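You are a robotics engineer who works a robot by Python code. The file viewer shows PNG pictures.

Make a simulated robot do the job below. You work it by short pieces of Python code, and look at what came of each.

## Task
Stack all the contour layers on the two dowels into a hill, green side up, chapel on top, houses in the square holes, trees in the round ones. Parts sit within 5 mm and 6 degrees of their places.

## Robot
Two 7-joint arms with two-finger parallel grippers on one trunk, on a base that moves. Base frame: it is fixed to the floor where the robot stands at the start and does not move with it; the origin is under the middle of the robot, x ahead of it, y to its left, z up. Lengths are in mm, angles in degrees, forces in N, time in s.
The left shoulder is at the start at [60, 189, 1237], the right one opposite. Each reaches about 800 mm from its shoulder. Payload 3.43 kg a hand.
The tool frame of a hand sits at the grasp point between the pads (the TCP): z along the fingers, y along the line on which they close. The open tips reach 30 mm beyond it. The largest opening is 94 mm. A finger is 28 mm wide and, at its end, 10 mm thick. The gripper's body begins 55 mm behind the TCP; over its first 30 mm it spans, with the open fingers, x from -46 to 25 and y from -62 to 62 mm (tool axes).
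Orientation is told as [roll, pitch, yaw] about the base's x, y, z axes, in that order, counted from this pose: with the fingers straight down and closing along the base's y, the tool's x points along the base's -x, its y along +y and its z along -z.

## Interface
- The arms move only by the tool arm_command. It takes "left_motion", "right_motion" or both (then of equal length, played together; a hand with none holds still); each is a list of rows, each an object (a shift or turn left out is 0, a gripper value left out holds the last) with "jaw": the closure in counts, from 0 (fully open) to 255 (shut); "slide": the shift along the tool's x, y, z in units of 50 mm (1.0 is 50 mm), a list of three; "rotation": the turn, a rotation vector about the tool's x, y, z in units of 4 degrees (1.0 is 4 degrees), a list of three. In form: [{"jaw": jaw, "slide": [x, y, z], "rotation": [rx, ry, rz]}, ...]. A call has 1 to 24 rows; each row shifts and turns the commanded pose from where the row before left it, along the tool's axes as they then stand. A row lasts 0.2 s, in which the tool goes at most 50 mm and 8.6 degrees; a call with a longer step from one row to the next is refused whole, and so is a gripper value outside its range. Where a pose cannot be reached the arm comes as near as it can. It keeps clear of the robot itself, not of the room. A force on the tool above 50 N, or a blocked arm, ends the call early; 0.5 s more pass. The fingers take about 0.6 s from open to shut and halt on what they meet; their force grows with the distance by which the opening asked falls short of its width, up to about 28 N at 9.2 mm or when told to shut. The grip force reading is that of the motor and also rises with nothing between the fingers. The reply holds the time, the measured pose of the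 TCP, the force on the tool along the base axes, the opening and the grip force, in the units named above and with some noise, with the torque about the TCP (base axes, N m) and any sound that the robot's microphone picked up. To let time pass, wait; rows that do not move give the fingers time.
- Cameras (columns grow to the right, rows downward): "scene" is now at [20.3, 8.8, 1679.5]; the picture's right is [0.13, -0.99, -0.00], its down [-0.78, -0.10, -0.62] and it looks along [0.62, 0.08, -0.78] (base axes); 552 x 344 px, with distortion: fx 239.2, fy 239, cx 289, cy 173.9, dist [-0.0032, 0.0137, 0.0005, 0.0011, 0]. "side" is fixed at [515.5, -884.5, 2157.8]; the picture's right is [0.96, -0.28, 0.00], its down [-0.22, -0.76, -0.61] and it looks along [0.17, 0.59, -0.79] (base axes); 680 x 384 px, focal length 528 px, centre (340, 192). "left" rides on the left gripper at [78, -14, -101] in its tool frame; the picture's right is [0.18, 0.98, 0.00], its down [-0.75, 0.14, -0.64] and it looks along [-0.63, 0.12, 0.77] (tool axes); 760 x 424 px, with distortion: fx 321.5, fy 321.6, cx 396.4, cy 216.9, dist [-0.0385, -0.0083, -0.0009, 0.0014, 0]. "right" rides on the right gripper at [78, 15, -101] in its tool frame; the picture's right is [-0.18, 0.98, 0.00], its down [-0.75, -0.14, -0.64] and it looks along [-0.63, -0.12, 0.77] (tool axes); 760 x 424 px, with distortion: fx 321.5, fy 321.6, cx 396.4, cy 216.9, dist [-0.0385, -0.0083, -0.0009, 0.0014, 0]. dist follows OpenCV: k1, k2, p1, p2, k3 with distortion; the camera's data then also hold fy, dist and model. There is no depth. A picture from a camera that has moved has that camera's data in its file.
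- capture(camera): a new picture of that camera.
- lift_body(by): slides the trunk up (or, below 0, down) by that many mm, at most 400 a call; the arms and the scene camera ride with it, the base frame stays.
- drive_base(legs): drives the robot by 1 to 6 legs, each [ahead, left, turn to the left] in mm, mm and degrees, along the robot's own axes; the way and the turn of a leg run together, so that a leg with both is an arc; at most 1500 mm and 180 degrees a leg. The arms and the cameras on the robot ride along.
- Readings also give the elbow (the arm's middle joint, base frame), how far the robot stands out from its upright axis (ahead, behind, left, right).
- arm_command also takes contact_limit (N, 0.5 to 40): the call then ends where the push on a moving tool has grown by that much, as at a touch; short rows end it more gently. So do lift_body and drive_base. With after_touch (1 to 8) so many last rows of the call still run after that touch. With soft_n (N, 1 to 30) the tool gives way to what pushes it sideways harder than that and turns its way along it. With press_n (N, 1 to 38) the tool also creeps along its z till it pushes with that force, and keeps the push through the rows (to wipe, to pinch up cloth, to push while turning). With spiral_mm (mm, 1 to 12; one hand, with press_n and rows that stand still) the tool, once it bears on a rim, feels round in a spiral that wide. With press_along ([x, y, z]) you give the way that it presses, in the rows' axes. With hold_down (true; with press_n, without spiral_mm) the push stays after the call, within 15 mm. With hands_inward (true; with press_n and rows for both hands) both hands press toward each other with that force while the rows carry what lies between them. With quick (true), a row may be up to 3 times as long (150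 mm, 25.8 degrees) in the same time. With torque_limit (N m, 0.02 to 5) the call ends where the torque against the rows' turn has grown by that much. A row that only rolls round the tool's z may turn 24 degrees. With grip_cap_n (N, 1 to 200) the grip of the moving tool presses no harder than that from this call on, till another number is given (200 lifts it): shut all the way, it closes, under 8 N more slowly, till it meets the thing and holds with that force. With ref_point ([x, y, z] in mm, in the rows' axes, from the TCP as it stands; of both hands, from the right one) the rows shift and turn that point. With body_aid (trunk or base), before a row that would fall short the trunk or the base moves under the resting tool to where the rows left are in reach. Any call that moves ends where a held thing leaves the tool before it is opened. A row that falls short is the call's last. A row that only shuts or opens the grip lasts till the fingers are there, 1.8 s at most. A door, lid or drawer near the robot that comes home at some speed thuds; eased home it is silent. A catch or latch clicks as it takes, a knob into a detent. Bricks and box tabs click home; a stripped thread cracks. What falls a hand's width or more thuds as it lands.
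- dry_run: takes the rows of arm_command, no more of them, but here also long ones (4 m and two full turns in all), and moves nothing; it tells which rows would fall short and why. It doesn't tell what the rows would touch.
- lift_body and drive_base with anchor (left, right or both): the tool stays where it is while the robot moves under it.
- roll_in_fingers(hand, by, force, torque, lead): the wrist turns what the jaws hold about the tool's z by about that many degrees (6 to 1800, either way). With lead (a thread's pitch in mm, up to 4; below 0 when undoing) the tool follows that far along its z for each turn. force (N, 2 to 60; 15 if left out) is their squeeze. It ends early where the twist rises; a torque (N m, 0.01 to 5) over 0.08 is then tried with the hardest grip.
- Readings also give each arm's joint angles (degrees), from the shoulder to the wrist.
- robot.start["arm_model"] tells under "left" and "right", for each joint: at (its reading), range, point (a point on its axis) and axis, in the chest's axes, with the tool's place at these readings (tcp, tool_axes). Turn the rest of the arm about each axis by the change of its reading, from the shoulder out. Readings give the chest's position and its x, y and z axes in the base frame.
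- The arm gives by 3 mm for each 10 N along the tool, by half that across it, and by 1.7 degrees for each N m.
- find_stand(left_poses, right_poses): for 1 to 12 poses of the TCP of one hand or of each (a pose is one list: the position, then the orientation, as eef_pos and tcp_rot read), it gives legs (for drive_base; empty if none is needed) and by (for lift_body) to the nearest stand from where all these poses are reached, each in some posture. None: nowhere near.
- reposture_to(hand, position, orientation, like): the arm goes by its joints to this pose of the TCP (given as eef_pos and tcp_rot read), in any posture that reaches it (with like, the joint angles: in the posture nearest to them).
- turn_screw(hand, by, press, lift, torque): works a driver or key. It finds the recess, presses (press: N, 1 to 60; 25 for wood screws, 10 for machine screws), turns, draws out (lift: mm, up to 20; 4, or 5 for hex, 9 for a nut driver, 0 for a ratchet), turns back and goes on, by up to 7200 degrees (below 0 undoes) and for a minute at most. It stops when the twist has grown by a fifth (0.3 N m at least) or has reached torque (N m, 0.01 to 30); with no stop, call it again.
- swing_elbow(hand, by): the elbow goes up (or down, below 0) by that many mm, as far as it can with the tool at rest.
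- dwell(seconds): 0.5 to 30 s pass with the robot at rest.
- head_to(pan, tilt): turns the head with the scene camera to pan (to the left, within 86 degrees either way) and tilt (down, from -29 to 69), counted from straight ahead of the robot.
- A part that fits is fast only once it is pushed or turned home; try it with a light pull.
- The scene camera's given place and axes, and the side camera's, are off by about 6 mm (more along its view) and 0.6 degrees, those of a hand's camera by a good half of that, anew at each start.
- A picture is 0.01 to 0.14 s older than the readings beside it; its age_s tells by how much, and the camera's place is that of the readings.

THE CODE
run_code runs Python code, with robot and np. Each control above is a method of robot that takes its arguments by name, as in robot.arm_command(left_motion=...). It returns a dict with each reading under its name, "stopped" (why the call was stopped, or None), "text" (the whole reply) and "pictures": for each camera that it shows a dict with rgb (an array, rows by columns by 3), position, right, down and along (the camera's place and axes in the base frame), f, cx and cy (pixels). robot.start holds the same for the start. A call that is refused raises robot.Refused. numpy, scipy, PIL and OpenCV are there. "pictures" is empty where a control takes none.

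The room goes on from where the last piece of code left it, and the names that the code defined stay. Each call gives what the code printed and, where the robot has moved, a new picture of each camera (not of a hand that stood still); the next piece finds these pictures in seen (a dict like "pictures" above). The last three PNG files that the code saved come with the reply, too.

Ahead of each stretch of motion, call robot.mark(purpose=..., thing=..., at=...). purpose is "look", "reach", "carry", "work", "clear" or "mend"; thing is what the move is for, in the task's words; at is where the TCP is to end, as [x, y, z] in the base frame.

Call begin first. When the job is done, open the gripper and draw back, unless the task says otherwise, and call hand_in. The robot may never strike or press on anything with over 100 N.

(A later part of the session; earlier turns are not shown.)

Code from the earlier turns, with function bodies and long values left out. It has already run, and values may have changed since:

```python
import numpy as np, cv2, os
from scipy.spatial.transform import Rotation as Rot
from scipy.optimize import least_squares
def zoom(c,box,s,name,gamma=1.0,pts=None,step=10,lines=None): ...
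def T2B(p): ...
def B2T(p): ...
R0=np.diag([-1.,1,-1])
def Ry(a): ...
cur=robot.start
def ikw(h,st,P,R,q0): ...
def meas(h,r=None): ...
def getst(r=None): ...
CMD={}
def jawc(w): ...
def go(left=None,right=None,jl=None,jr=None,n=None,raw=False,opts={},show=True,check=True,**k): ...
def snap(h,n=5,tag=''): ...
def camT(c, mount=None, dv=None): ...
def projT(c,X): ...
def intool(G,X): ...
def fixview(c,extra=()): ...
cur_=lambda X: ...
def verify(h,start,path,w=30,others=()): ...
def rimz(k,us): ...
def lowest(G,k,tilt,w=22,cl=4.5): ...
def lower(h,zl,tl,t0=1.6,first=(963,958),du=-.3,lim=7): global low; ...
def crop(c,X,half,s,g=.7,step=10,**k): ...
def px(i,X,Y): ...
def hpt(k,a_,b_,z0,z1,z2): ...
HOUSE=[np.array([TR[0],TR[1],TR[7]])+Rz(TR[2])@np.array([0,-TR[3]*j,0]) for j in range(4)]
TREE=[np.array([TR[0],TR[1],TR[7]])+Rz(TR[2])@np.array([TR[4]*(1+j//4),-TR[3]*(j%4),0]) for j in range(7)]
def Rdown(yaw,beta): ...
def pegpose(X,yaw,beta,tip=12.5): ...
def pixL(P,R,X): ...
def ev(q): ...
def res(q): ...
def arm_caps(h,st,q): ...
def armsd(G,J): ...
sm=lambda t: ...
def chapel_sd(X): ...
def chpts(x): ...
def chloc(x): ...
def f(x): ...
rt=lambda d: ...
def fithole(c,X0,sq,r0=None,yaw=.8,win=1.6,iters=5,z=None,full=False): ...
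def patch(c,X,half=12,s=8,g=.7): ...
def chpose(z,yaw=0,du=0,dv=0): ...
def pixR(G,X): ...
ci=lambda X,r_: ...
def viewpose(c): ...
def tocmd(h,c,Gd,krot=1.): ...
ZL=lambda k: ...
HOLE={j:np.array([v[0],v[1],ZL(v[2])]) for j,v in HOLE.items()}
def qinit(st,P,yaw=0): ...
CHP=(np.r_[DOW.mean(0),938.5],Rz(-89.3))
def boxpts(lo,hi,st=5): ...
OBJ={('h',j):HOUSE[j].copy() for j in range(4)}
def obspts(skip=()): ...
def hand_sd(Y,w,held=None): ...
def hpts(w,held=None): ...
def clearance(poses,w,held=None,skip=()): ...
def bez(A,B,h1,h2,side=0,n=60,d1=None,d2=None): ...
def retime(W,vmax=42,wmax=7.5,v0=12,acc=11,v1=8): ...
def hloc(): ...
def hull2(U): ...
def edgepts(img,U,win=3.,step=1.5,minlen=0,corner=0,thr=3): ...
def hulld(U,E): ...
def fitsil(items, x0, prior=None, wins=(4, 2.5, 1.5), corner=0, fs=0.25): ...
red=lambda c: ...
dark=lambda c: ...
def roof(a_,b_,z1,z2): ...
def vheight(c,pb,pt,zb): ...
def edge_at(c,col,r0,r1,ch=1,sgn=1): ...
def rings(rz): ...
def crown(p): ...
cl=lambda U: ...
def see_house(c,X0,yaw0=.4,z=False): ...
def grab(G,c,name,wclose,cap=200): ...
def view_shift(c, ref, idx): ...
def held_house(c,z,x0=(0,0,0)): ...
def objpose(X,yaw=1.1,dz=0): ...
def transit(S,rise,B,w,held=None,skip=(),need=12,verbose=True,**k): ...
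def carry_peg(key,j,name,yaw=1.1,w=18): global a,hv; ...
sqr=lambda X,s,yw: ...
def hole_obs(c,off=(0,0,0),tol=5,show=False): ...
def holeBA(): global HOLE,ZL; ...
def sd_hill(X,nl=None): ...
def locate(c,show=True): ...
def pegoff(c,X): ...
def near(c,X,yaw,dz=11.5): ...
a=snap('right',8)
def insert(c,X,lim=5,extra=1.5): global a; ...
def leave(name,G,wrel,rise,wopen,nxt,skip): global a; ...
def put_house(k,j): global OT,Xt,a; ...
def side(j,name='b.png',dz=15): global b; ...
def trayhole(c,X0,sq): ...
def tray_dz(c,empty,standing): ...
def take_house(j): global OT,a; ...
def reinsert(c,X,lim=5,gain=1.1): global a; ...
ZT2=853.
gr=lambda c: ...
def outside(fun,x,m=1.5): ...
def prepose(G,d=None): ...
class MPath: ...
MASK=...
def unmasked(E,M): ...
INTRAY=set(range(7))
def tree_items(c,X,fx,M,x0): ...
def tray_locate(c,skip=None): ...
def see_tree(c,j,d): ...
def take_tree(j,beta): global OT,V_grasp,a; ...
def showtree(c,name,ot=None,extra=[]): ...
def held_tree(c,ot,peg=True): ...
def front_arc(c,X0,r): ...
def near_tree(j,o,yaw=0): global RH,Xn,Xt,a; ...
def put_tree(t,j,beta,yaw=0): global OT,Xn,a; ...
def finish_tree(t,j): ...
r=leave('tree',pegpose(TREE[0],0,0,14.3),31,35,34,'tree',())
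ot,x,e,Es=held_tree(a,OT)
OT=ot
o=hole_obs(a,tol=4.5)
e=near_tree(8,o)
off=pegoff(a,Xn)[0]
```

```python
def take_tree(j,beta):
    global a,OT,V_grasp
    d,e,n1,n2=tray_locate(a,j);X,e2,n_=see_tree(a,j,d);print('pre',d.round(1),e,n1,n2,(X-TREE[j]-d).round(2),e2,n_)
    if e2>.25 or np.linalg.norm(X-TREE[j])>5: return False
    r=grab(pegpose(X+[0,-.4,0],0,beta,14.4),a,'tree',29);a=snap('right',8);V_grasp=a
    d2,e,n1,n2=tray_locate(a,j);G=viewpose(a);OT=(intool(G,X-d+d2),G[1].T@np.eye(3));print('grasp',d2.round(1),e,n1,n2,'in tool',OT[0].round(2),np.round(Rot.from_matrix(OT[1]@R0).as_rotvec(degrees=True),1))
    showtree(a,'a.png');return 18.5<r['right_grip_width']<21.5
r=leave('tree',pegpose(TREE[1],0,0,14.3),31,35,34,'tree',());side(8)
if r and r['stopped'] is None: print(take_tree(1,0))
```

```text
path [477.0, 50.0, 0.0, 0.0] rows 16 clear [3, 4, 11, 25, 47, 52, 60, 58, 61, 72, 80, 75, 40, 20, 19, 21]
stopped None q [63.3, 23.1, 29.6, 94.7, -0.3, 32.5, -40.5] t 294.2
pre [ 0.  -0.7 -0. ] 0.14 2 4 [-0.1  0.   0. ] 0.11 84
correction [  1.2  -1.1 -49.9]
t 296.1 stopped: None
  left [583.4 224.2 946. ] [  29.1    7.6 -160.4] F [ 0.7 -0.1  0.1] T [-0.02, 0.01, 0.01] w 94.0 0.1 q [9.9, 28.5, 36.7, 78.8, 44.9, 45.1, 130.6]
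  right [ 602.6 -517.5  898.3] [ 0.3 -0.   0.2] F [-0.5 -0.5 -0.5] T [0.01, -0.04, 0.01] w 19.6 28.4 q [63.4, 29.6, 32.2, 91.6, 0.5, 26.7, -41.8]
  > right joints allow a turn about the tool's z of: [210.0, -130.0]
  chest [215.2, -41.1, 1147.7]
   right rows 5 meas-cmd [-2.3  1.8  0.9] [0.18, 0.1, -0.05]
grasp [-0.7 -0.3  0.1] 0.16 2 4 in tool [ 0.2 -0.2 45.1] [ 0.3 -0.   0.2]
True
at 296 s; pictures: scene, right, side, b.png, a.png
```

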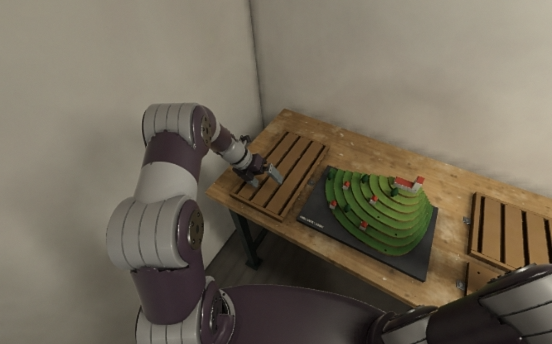

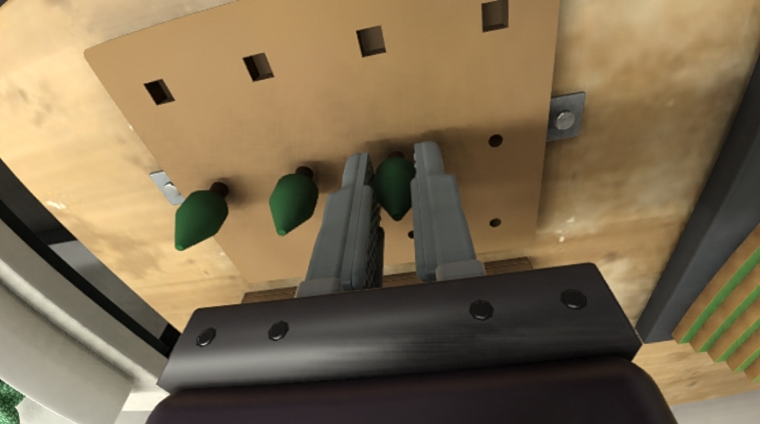

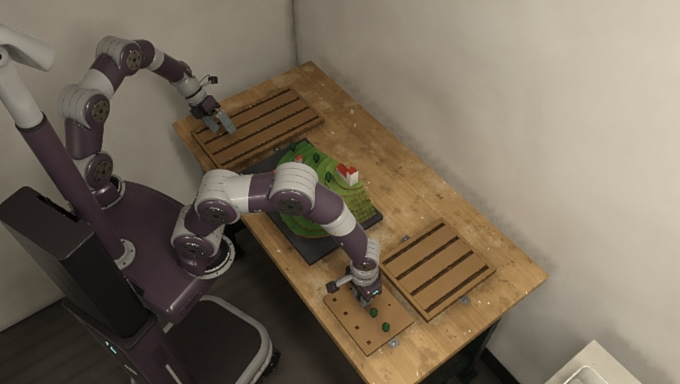

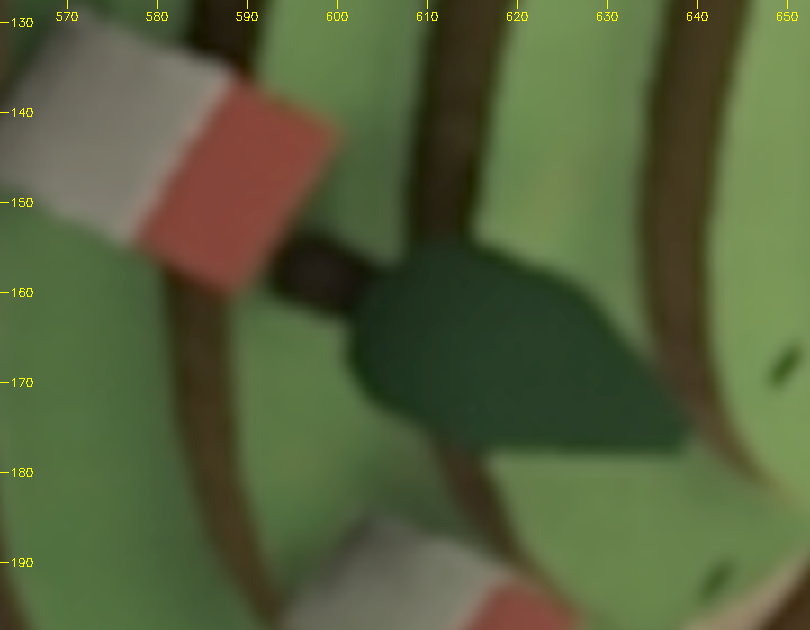

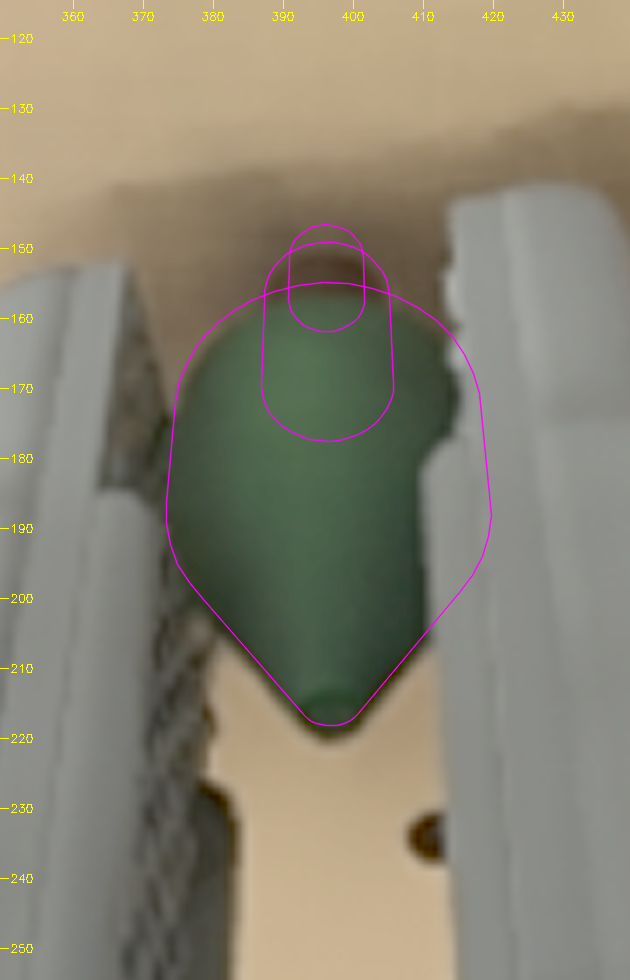

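```python
def tray_holes(c,skip):
    out=[]
    for X,sq in [(HOUSE[j]*[1,1,0]+[0,0,ZT2],1) for j in range(4)]+[(TREE[j],0) for j in range(7) if j not in INTRAY and j!=skip]:
        u=projT(c,[X])[0]
        if 25<u[0]<735 and 18<u[1]<400 and unmasked(u[None],MASK)[0]: Y,s_,e=trayhole(c,X,sq);out.append((X,Y));print('  ',X[:2].round(0),(Y-X)[:2].round(2).tolist(),round(s_,2),round(e,2))
    cp_=B2T(camT(c)['position']);A=np.array([o[0] for o in out]);B=np.array([o[1] for o in out])
    s=least_squares(lambda x:((cp_+(B-cp_)*((ZT2+x[2]-cp_[2])/(ZT2-cp_[2])))-(A+x))[:,:2].ravel(),[0,0,0]);return s.x.round(2),s.fun.std().round(2)
print(tray_holes(a,1));print(viewpose(a)[0]);ot,x,e,Es=held_tree(a,OT,False);print(x.round(2),e)
d,e=tray_holes(a,1);print('in tool by holes',intool(viewpose(a),TREE[1]+d).round(2))
```

```text
[ 549. -518.] [-0.81, -0.29] 1.03 0.07
   [ 549. -568.] [-0.72, -0.38] 1.02 0.08
   [ 549. -618.] [-0.62, -0.44] 1.02 0.06
   [ 603. -468.] [-0.69, -0.13] 1.07 0.05
(array([-0.8, -0.2,  0.3]), np.float64(0.06))
[ 603.1 -518.4  898.2]
[-0.7 -0.3  0.1  0.8] 0.11
   [ 549. -518.] [-0.81, -0.29] 1.03 0.07
   [ 549. -568.] [-0.72, -0.38] 1.02 0.08
   [ 549. -618.] [-0.62, -0.44] 1.02 0.06
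   [ 603. -468.] [-0.69, -0.13] 1.07 0.05
in tool by holes [ 0.2 -0.2 45. ]
at 296 s; pictures: none, as the robot has not moved
```

```python
print(put_tree(1,7,0))
```

```text
model [ 0.2 -0.3 45.1] [ 0.  0. -1.]
path [373.0, 8.0, 0.0, 0.0] rows 15 clear [-9, -2, 10, 20, 27, 34, 50, 46, 44, 28, 20, 20, 19, 19, 18]
t 300.2 stopped: None
  left [582.5 224.7 946.3] [  29.1    7.6 -160.4] F [1.7 0.  0.3] T [0.02, 0.02, 0.0] w 94.0 0.0 q [9.9, 28.4, 36.7, 78.9, 45.0, 45.1, 130.5]
  right [ 662.4 -157.1  976.9] [-0.4  0.1 -0.5] F [ 0.3  0.5 -0.4] T [0.01, 0.03, -0.01] w 19.6 28.3 q [5.3, 16.8, 28.9, 99.6, -0.4, 34.8, 17.6]
  > right joints allow a turn about the tool's z of: [150.0, -190.0]
  chest [213.5, -37.9, 1148.2]
   right rows 15 meas-cmd [-0.3  0.3 -1.2] [-0.4, 0.09, -0.5]
  view 164 holes [7, 9] spots 4 [0.95, 0.4, 0.23, -0.02, -0.01, -0.03] rms 0.43
held [-0.8 -0.4 45.1] [-1.  -0.1  0.2  0.4] 0.09 [42, 7, 8]
hole [ 662.5 -157.7  899.1] r 3.33 arc bias [-0. -0.  0.] (array([ 2.2,  0.3, 33.1]), array([-0.5,  0.5, -0.5]))
correction [ -2.7  -0.8 -21.3]
t 301.1 stopped: None
  left [582.6 224.7 946.2] [  29.1    7.6 -160.4] F [-0.1  0.   0.1] T [0.02, 0.02, -0.02] w 94.0 0.1 q [9.9, 28.4, 36.7, 78.9, 45.0, 45.0, 130.5]
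  right [ 660.2 -158.9  957.1] [ 0.5 -0.4  0.1] F [-0.6 -0.4  0. ] T [0.02, -0.02, 0.01] w 19.6 27.4 q [5.7, 18.2, 31.0, 100.0, 0.9, 30.2, 15.6]
  > right joints allow a turn about the tool's z of: [150.0, -180.0]
  chest [213.7, -37.9, 1148.2]
   right rows 3 meas-cmd [ 0.2 -0.6  0.3] [0.13, -0.06, -0.24]
  view 165 holes [9] spots 4 [0.59, 0.97, -0.39, -0.0, 0.08, -0.03] rms 0.55
by map [-0.4  0.2 12. ] by arc (array([-0.5, -0. , 12. ]), array([0.4, 0.2, 0.1])) 0.04
stopped:  sank 13.4 of 12.03 F [ 0.1 -0.1  1.4] w 19.6 []
  view 166 holes [9] spots 3 [0.31, 0.85, 0.12, -0.02, 0.04, -0.05] rms 0.31
(array([ 0.4,  0.1, -0.8]), array([0.2, 0. , 0. ]))
True
at 302 s; pictures: scene, right, side, a.png, b.png
```

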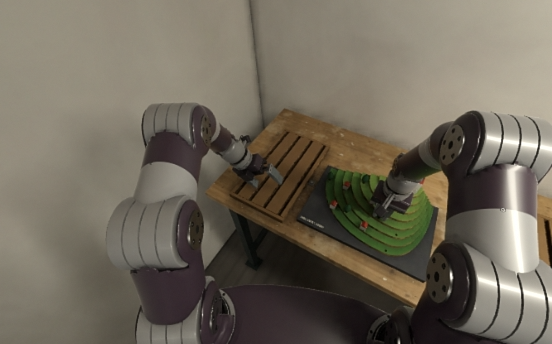

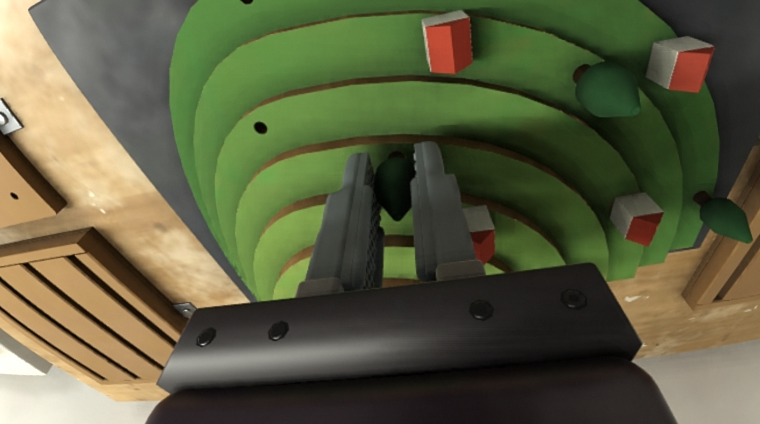

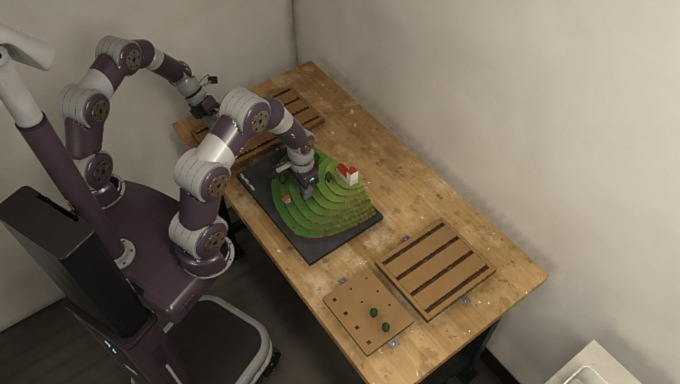

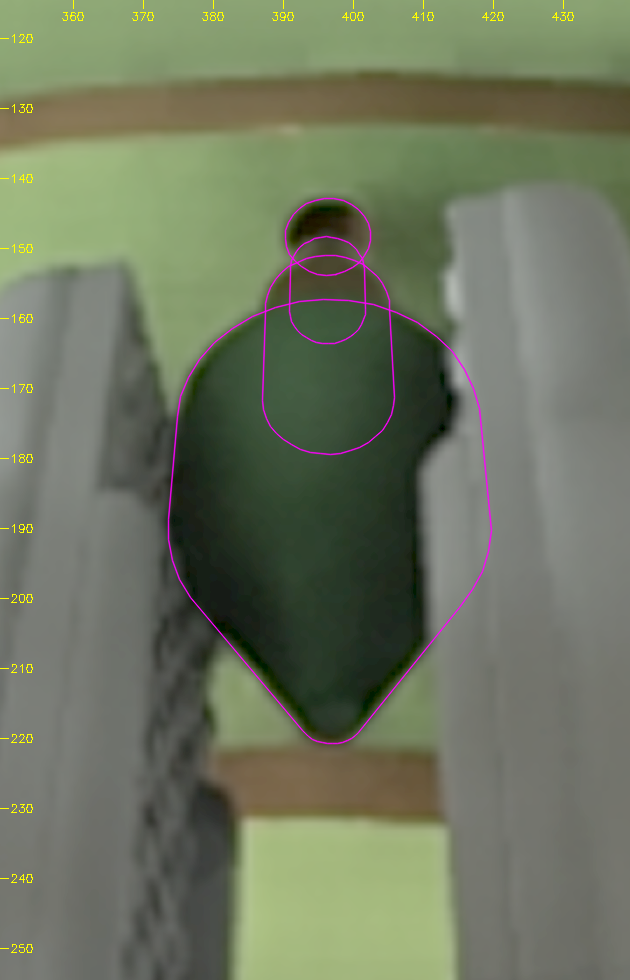

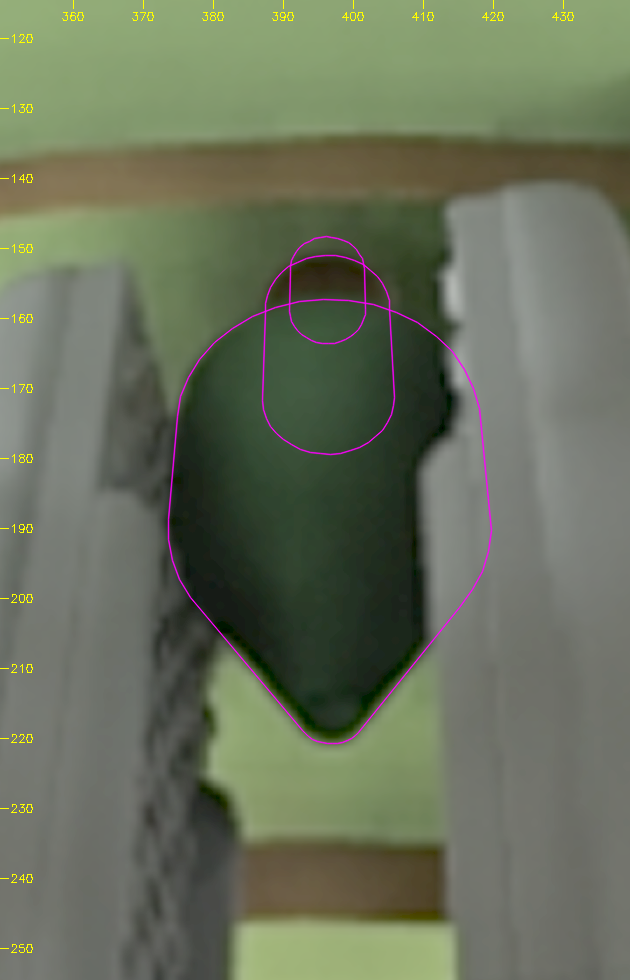

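```python
r=leave('tree',pegpose(TREE[2],0,0,14.3),31,35,34,'tree',());side(7)
if r and r['stopped'] is None: print(take_tree(2,0))
```

```text
path [428.0, 35.0, 0.0, 0.0] rows 15 clear [5, 5, 11, 20, 42, 65, 73, 89, 96, 87, 77, 41, 22, 20, 21]
stopped None q [68.5, 29.3, 26.7, 86.7, 0.0, 37.3, -46.0] t 306.7
pre [ 0.2 -0.1 -0.1] 0.17 1 5 [-0.1 -0.   0. ] 0.08 85
correction [  0.7  -0.6 -48.6]
t 308.4 stopped: None
  left [583.  224.2 944.9] [  29.1    7.6 -160.4] F [ 0.1 -0.5  0.5] T [-0.02, 0.01, 0.01] w 94.0 0.0 q [9.9, 28.6, 36.7, 78.8, 44.9, 45.1, 130.6]
  right [ 603.  -568.1  897.9] [-0.3  0.1  0.3] F [ 0.4 -0.   0.3] T [0.0, 0.0, -0.02] w 19.3 28.2 q [68.3, 35.1, 29.0, 84.2, -0.4, 31.5, -46.0]
  > right joints allow a turn about the tool's z of: [210.0, -120.0]
  chest [213.4, -40.2, 1148.5]
   right rows 5 meas-cmd [-1.6  0.7 -0.8] [-0.31, 0.17, 0.07]
grasp [-0.2 -0.3  0.2] 0.22 1 5 in tool [ 0.2  0.2 44.5] [-0.3 -0.1  0.3]
True
at 308 s; pictures: scene, right, side, b.png, a.png
```

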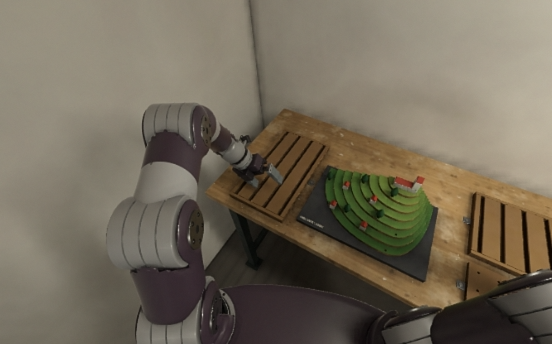

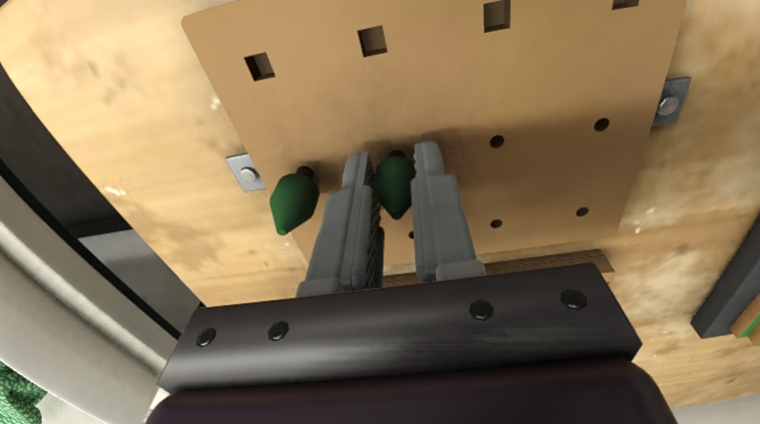

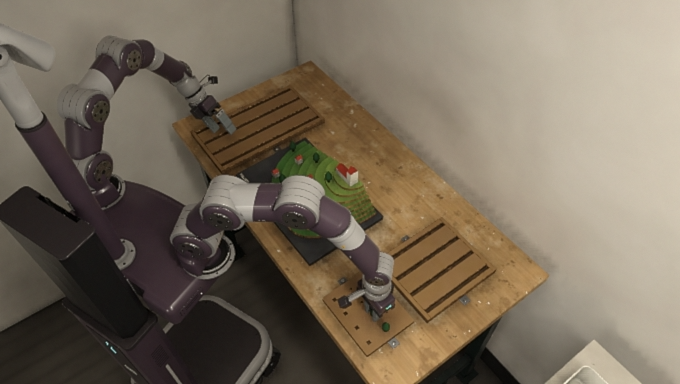

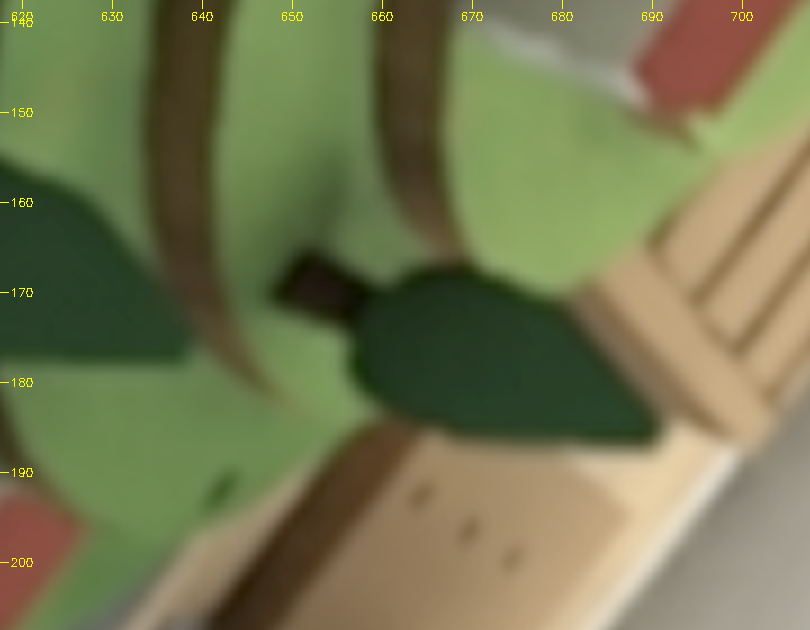

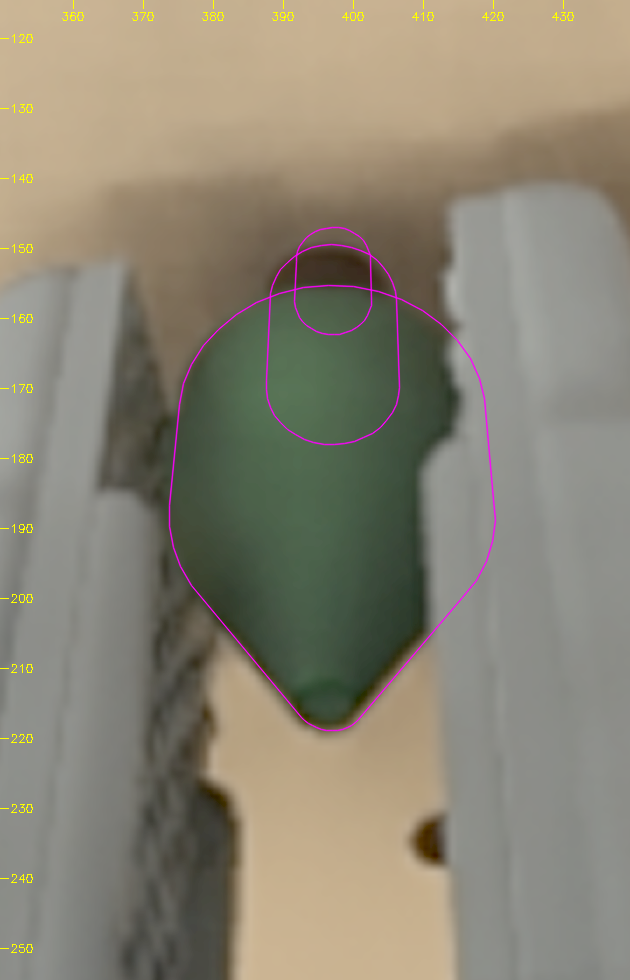

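```python
print(put_tree(2,9,0))
```

```text
model [ 0.2 -0.3 44.5] [ 0.  0. -1.]
path [352.0, 8.0, 0.0, 0.0] rows 14 clear [-9, -1, 11, 20, 27, 33, 39, 52, 47, 43, 30, 23, 21, 19]
t 312.3 stopped: None
  left [581.5 224.  945.4] [  29.1    7.6 -160.4] F [ 0.2 -0.1 -0.2] T [-0.01, 0.01, 0.03] w 94.0 0.2 q [9.9, 28.4, 36.7, 78.9, 45.0, 45.1, 130.5]
  right [ 638.5 -222.2  967. ] [ 0.   0.2 -0.4] F [-0.  -0.1 -0.5] T [0.03, -0.03, -0.01] w 19.3 28.3 q [15.0, 11.5, 32.8, 106.8, -0.2, 29.1, 7.7]
  > right joints allow a turn about the tool's z of: [160.0, -180.0]
  chest [213.9, -39.8, 1147.0]
   right rows 14 meas-cmd [ 1.7  1.  -0.6] [0.0, 0.06, -0.4]
  view 170 holes [9, 10] spots 7 [0.47, 1.41, -0.04, -0.12, 0.03, -0.06] rms 0.5
held [-0.  -0.1 44.5] [-0.2  0.2 -0.3 -0.1] 0.06 [42, 8, 7]
hole [ 636.6 -223.4  889.1] r 3.27 arc bias [ 0. -0.  0.] (array([ 2. ,  1.8, 33.2]), array([ 0.1,  0.1, -0.5]))
correction [ -2.1  -1.7 -21.4]
t 313.2 stopped: None
  left [581.5 224.  945.4] [  29.1    7.6 -160.4] F [0.9 0.  0. ] T [0.01, -0.0, 0.0] w 94.0 0.0 q [9.9, 28.4, 36.7, 78.9, 45.0, 45.0, 130.5]
  right [ 635.6 -224.2  945.8] [-0.1  0.3  0.1] F [0.6 0.4 0.1] T [-0.01, -0.03, 0.01] w 19.3 28.0 q [15.3, 13.8, 34.7, 106.3, -0.2, 25.4, 6.9]
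  > right joints allow a turn about the tool's z of: [160.0, -180.0]
  chest [213.9, -39.8, 1147.0]
   right rows 3 meas-cmd [ 0.8  0.7 -0.3] [-0.05, 0.21, -0.21]
  view 171 holes [10] spots 5 [0.38, 0.63, 0.24, -0.09, 0.05, -0.07] rms 0.43
by map [-0.4 -0.3 11.8] by arc (array([-0.3, -0.4, 11.8]), array([0. , 0.1, 0.1])) 0.02
stopped:  sank 11.2 of 11.85 F [-0.6  0.7  1.8] w 19.3 []
  view 172 holes [10] spots 5 [0.59, 0.56, -0.14, -0.06, 0.08, -0.04] rms 0.53
(array([-0.3, -0.1,  0.3]), array([0.1, 0.2, 0.1]))
True
at 315 s; pictures: scene, right, side, a.png, b.png
```

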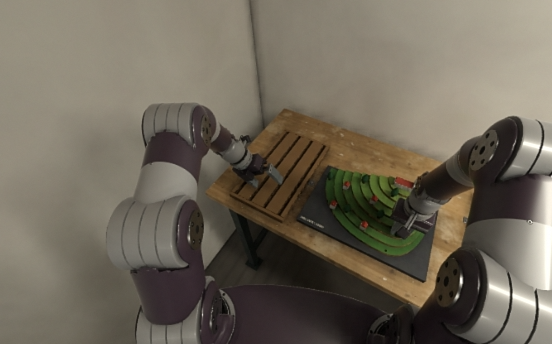

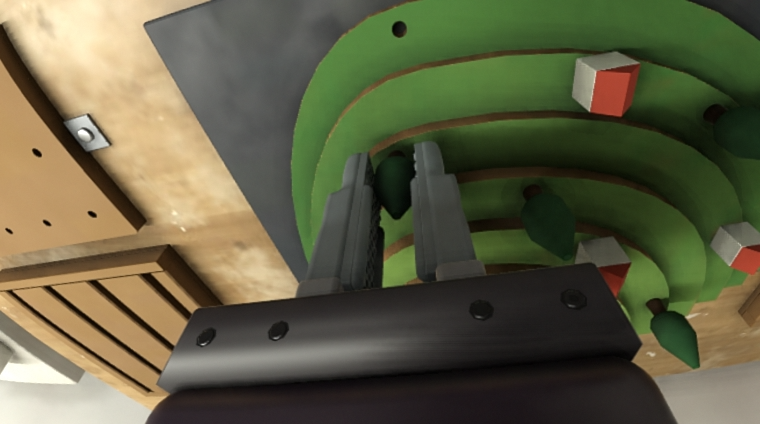

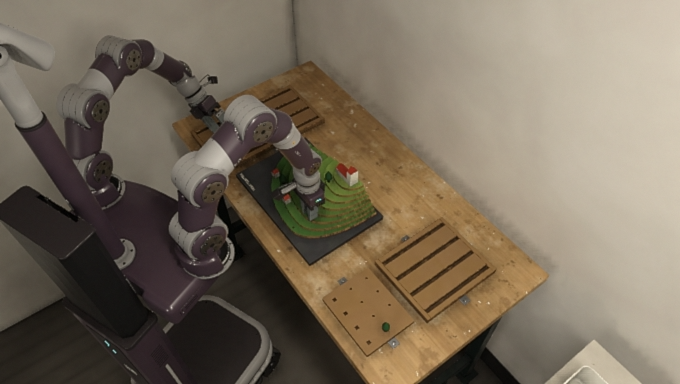

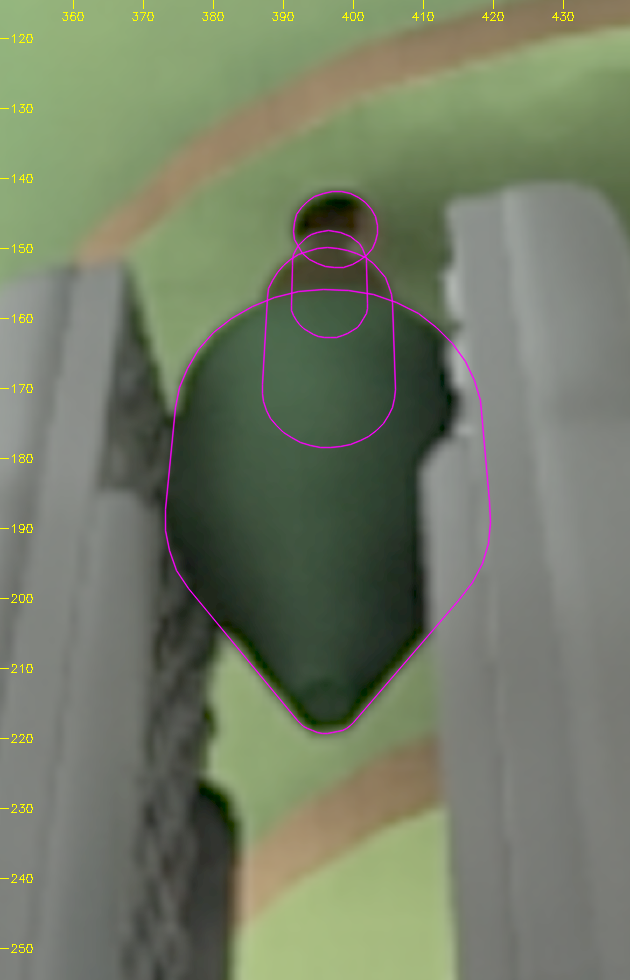

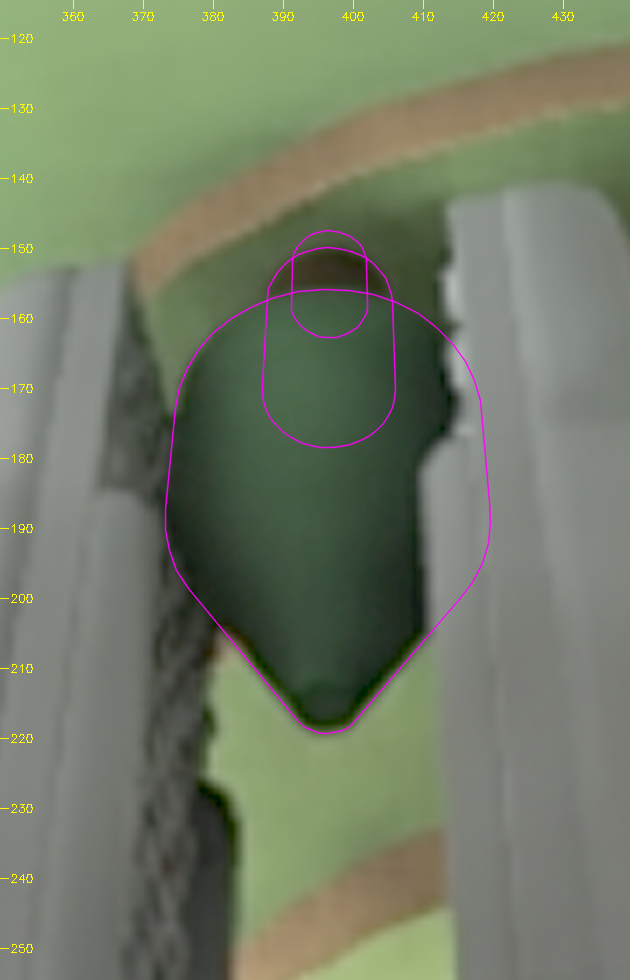

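```python
r=leave('tree',pegpose(TREE[3],0,0,14.3),31,35,34,'tree',());side(9)
if r and r['stopped'] is None: print(take_tree(3,0))
```

```text
path [408.0, 35.0, 0.0, 0.0] rows 14 clear [4, 4, 10, 21, 47, 83, 97, 92, 85, 78, 42, 22, 20, 21]
stopped None q [72.5, 36.1, 22.9, 78.0, -0.2, 42.9, -49.8] t 319.0
pre [-0.3 -0.1  1.1] 0.24 0 6 [-0.1  0.1 -0. ] 0.07 84
correction [ -0.1  -1.9 -50.1]
t 320.8 stopped: None
  left [584.3 223.5 945.6] [  28.9    7.7 -160.5] F [0.1 0.4 0. ] T [0.02, -0.02, 0.0] w 94.0 0.1 q [9.9, 28.6, 36.6, 78.7, 44.9, 45.1, 130.6]
  right [ 605.1 -618.9  897.2] [0.  0.  0.1] F [-0.3  0.3 -0.3] T [0.0, 0.06, -0.02] w 19.7 28.2 q [72.9, 42.2, 24.8, 75.2, 0.2, 37.7, -51.0]
  > right joints allow a turn about the tool's z of: [220.0, -120.0]
  chest [212.9, -41.6, 1146.6]
   right rows 5 meas-cmd [1.  1.2 0. ] [-0.09, 0.07, -0.18]
grasp [-0.1 -0.7  1. ] 0.31 0 6 in tool [ 0.1  0.9 43.6] [ 0.1 -0.   0.1]
True
at 321 s; pictures: scene, right, side, b.png, a.png
```

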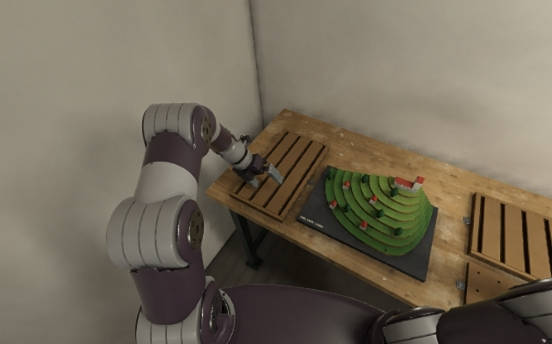

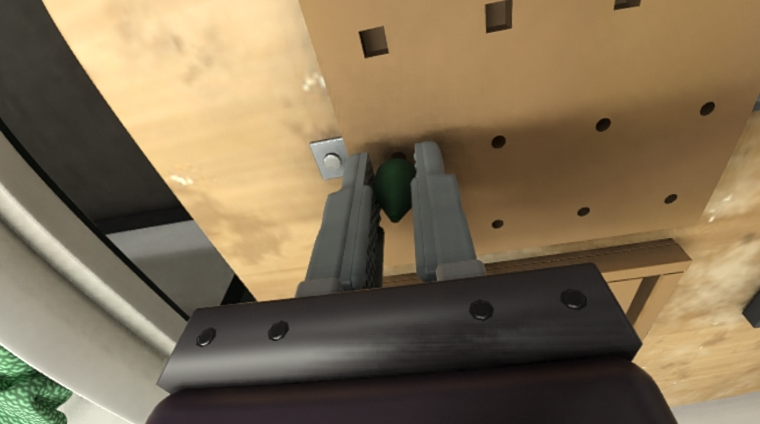

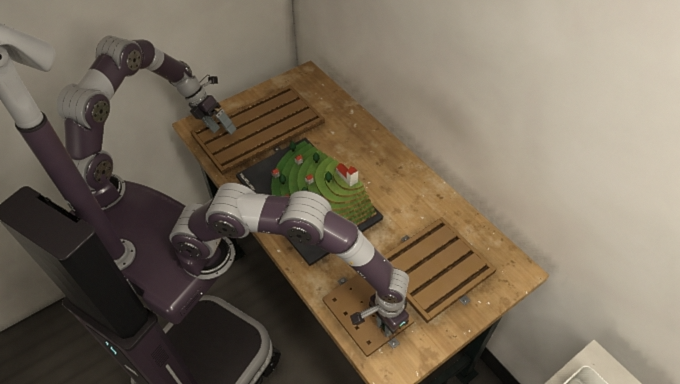

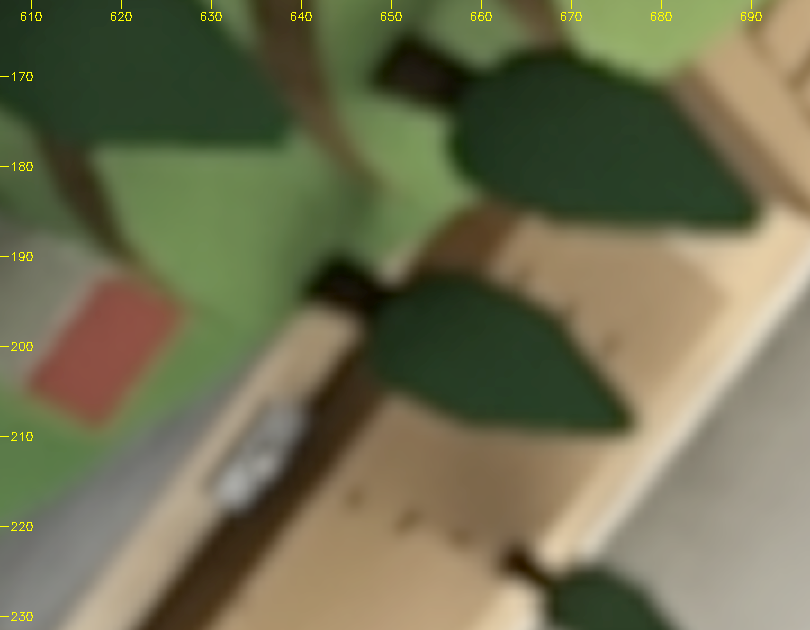

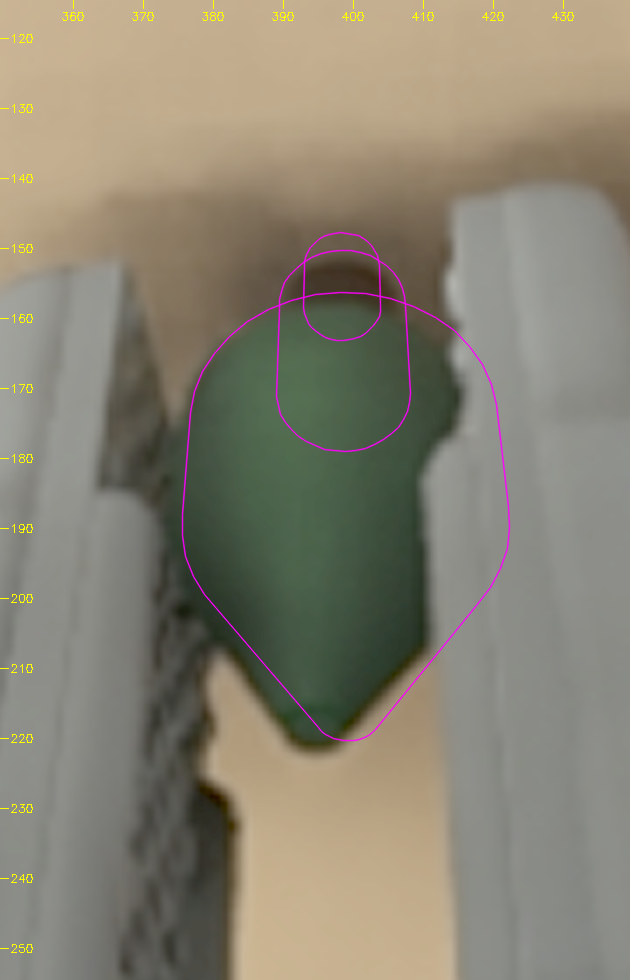

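```python
d,e=tray_holes(a,3);zt=intool(viewpose(a),TREE[3]+d);print('in tool by holes',zt.round(2),e);OT=(np.array([OT[0][0]-.6,-.3,zt[2]]),OT[1])
def put_tree(t,j,beta,yaw=0):
    global a,OT,Xn
    P,R=meas('right');CMD['right']=(CMD['right'][0]+(P-CMD['right'][0])*[.3,.3,.5],CMD['right'][1])
    OT=(np.array([OT[0][0],-.3,OT[0][2]]),Ry(beta)@R0)
    INTRAY.discard(t);r=carry_peg(('t',t),j,'tree',yaw=yaw,w=21)
    if r is None or r['stopped']: return False
    o=locate(a);ot,x,e,Es=held_tree(a,OT);print('held',ot[0].round(2),x.round(2),e,[len(E) for E in Es])
    if j not in o or e>.16 or np.abs(x).max()>2.3: showtree(a,'a.png',ot);return False
    OT=ot;e=near_tree(j,o,yaw);off=pegoff(a,Xn)[0]
    if e>.15 or np.linalg.norm(off[:2])>2.2 or not 9<off[2]<14.5: return False
    return finish_tree(t,j)
print(put_tree(3,10,0))
```

```text
[ 549. -618.] [0.16, -0.71] 1.03 0.09
   [ 603. -468.] [0.36, 0.28] 1.08 0.04
   [ 604. -518.] [0.41, -0.07] 1.07 0.06
   [ 604. -568.] [0.41, -0.39] 1.07 0.07
   [ 658. -468.] [0.69, 0.36] 1.07 0.06
   [ 659. -518.] [0.71, -0.01] 1.06 0.09
in tool by holes [ 0.1  0.9 43.6] 0.05
path [411.0, 8.0, 0.0, 0.0] rows 15 clear [-8, 0, 11, 18, 22, 26, 29, 31, 45, 32, 32, 24, 23, 21, 20]
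t 324.7 stopped: None
  left [582.5 224.9 946. ] [  29.1    7.6 -160.4] F [ 0.   0.4 -0.4] T [0.04, 0.01, 0.0] w 94.0 0.0 q [9.9, 28.5, 36.7, 78.9, 45.0, 45.1, 130.5]
  right [ 582.1 -211.1  947.2] [-0.1  0.1 -0.4] F [ 0.   0.1 -0.9] T [-0.01, 0.0, 0.02] w 19.7 28.3 q [11.3, 5.9, 38.1, 116.5, -0.3, 19.6, 11.6]
  > right joints allow a turn about the tool's z of: [160.0, -180.0]
  chest [212.7, -39.3, 1147.9]
   right rows 15 meas-cmd [0.6 0.8 0.5] [-0.1, 0.1, -0.4]
  view 176 holes [10] spots 6 [0.77, 1.74, 0.3, -0.13, 0.04, -0.08] rms 0.64
held [-0.6  0.7 43.6] [-0.1  1.  -2.1  0.4] 0.09 [42, 11, 8]
hole [ 582.  -212.3  869.1] r 3.25 arc bias [-0. -0.  0.] (array([ 1.4,  2.4, 34.2]), array([ 1.9,  0.5, -0.5]))
correction [ -1.9  -0.7 -22.5]
t 325.7 stopped: None
  left [582.4 224.8 946. ] [  29.1    7.6 -160.4] F [-0.6  0.5  0.1] T [0.03, -0.0, 0.01] w 94.0 0.0 q [9.9, 28.4, 36.7, 78.9, 45.0, 45.1, 130.5]
  right [ 580.7 -213.2  924. ] [-1.4 -0.4  0.1] F [-1.  -0.3 -0.1] T [-0.01, 0.01, -0.01] w 19.7 27.6 q [10.5, 8.7, 40.8, 115.2, -5.3, 15.2, 16.7]
  > right joints allow a turn about the tool's z of: [150.0, -190.0]
  chest [212.8, -39.2, 1147.9]
   right rows 3 meas-cmd [ 1.  -0.6 -0.2] [-0.03, -0.05, -0.26]
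  view 177 holes [] spots 3 [-0.3, 0.56, -0.13, -0.0, 0.03, -0.11] rms 0.45
by map [-0.1 -0.5 11.6] by arc (array([ 0. ,  0.1, 11.6]), array([ 0.8,  0. , -0. ])) 0.02
stopped: stopped in row 4 (right hand): sank 11.8 of 11.56 F [ 0.4  0.4 -0.3] w 19.7 []
  view 178 holes [] spots 3 [0.35, 0.12, 0.09, -0.03, 0.01, -0.01] rms 0.16
(array([ 0.3, -0.5, -0.3]), array([0.8, 0. , 0.1]))
True
at 327 s; pictures: scene, right, side, a.png, b.png
```

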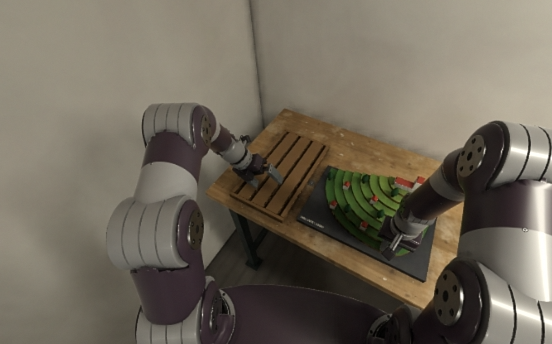

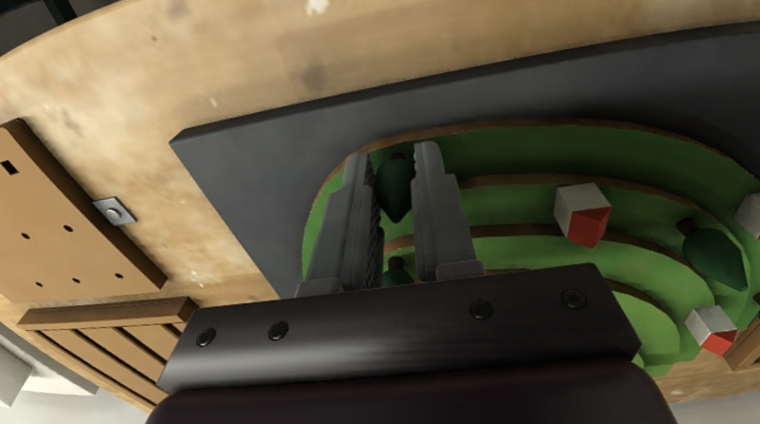

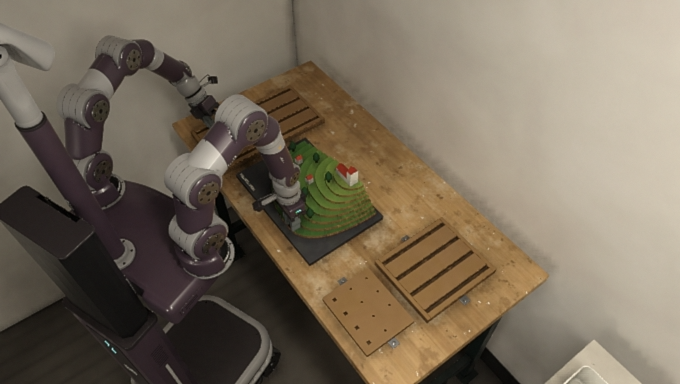

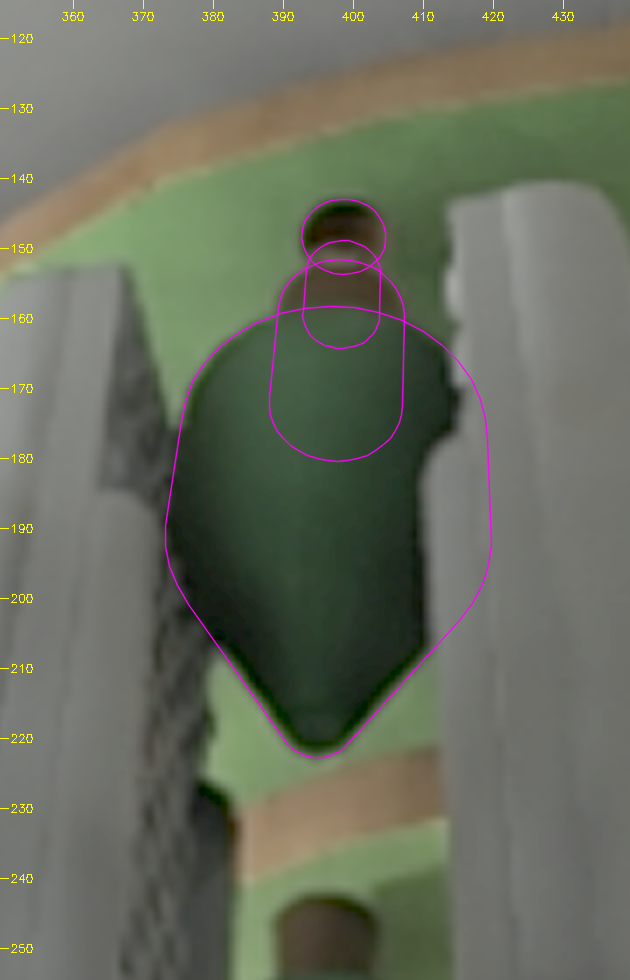

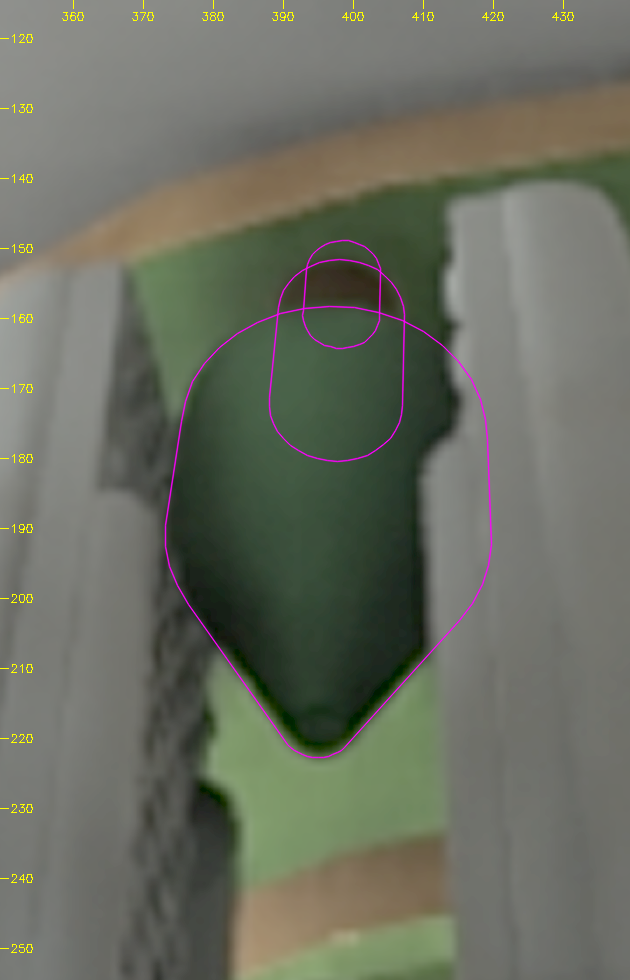

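```python
st=getst();Xall=np.array([X+[0,0,dz] for X in OBJ.values() for dz in(0,35)]+[CHP[0]+[0,s_*30,z] for s_ in(-1,1) for z in(0,40)])
MO=[MPath([(600,255),(650,345),(690,430),(140,430),(150,385),(190,300)]),MPath([(245,168),(278,165),(282,230),(255,300),(160,310),(205,220)]),MPath([(488,122),(525,118),(570,160),(650,250),(505,275),(490,180)])]
best=[]
for P_ in [(u,v,z) for u in(540,570,600) for v in(-300,-350,-400) for z in(1010,1040,1070)]:
    for yaw in(0,20,40,55):
        for be in(0,10,20):
            G=(np.array(P_,float),Rdown(yaw,be));U=pixR(G,Xall);vis=(unmasked(U,MO)&(U[:,0]>10)&(U[:,0]<750)&(U[:,1]>8)).sum()
            best.append((vis-np.linalg.norm(G[0]-CMD['right'][0])/60-yaw/30-be/20,vis,P_,yaw,be))
best.sort(reverse=True);print(len(Xall))
for s_,vis,P_,yaw,be in best[:10]:
    G=(np.array(P_,float),Rdown(yaw,be));q,e=ikw('right',st,*G,cur['right_joint angles']);print(vis,P_,yaw,be,q.round(0),round(e,1),clearance([G],94).round(0))
```

```text
26
26 (540, -300, 1070) 55 20 [  49.  -14.   22.  134.   32.   39. -108.] 0.0 [[178. 146. 211.]]
25 (540, -300, 1040) 55 20 [  49.  -13.   30.  132.   37.   34. -114.] 0.0 [[148. 125. 186.]]
25 (540, -350, 1070) 55 20 [  60.  -13.   28.  125.   29.   45. -115.] 0.1 [[184. 173. 191.]]
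24 (570, -300, 1040) 55 20 [  46.  -14.   37.  122.   35.   36. -108.] 0.0 [[145. 115. 186.]]
24 (570, -300, 1070) 55 20 [  46.  -13.   28.  125.   31.   40. -103.] 0.1 [[170. 140. 211.]]
22 (540, -300, 1070) 0 20 [ 36. -14.  15. 143.  14.  21. -26.] 16.9 [[173. 134. 202.]]
21 (570, -300, 1070) 0 10 [ 32. -14.  24. 129.   3.  31. -13.] 0.1 [[161. 119. 202.]]
21 (540, -300, 1040) 0 20 [ 36. -14.  23. 143.  24.  12. -37.] 11.5 [[145. 106. 175.]]
20 (600, -300, 1070) 0 0 [ 30.  -3.  23. 116.   0.  44.  -8.] 0.0 [[149. 109. 204.]]
22 (540, -300, 1070) 55 10 [ 40. -13.  21. 132.  16.  38. -85.] 0.0 [[179. 146. 210.]]
at 327 s; pictures: none, as the robot has not moved
```

```python
Gf=(np.array([575,-305,1060.]),Rdown(0,8));S=CMD['right'];path=transit(S,40,Gf,31,None,v0=9,acc=10)
robot.mark(purpose='clear',thing='tree',at=list(T2B(Gf[0])))
path=[S]+path;j=[jawc(31)]+[None]*(len(path)-1);j[5]=0;print([p[0].round(0).tolist() for p in path],clearance(path[5:],94).min(1).round(0))
r=go(raw=True,right=path,jr=j)
a=snap('right',10);fixview(a);b=snap('left',10)
zoom(a,(380,20,760,320),4,'a.png',.7,step=40);zoom(b,(530,0,760,260),5,'b.png',.7,step=40)
sd_=snap('side',10);zoom(sd_,(230,120,400,275),7,'c.png',.7,step=40)
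```

```text
path [145.0, 8.0, 0.0, 0.0] rows 8 clear [3, 3, 11, 30, 58, 84, 105, 117]
[[581.0, -213.0, 912.0], [581.0, -213.0, 921.0], [581.0, -213.0, 938.0], [581.0, -218.0, 965.0], [580.0, -237.0, 996.0], [578.0, -261.0, 1026.0], [577.0, -283.0, 1047.0], [575.0, -298.0, 1058.0], [575.0, -305.0, 1060.0]] [ 75.  94. 106. 109.]
t 329.7 stopped: None
  left [582.7 224.7 945.9] [  29.1    7.6 -160.4] F [-0.2 -0.  -0.2] T [-0.02, -0.0, -0.02] w 94.0 0.0 q [9.9, 28.0, 39.0, 76.8, 44.8, 45.2, 130.8]
  right [ 574.4 -304.3 1059.7] [-0.1 -7.7  0.3] F [0.  0.1 0.5] T [-0.02, 0.02, 0.0] w 94.1 0.2 q [31.9, -12.0, 26.6, 126.2, 2.3, 31.6, -11.8]
  > right joints allow a turn about the tool's z of: [180.0, -160.0]
  chest [212.3, -41.9, 1153.8]
   right rows 9 meas-cmd [-0.6  0.7 -0.3] [-0.1, 0.3, 0.29]
at 330 s; pictures: scene, right, side, a.png, b.png, c.png
```

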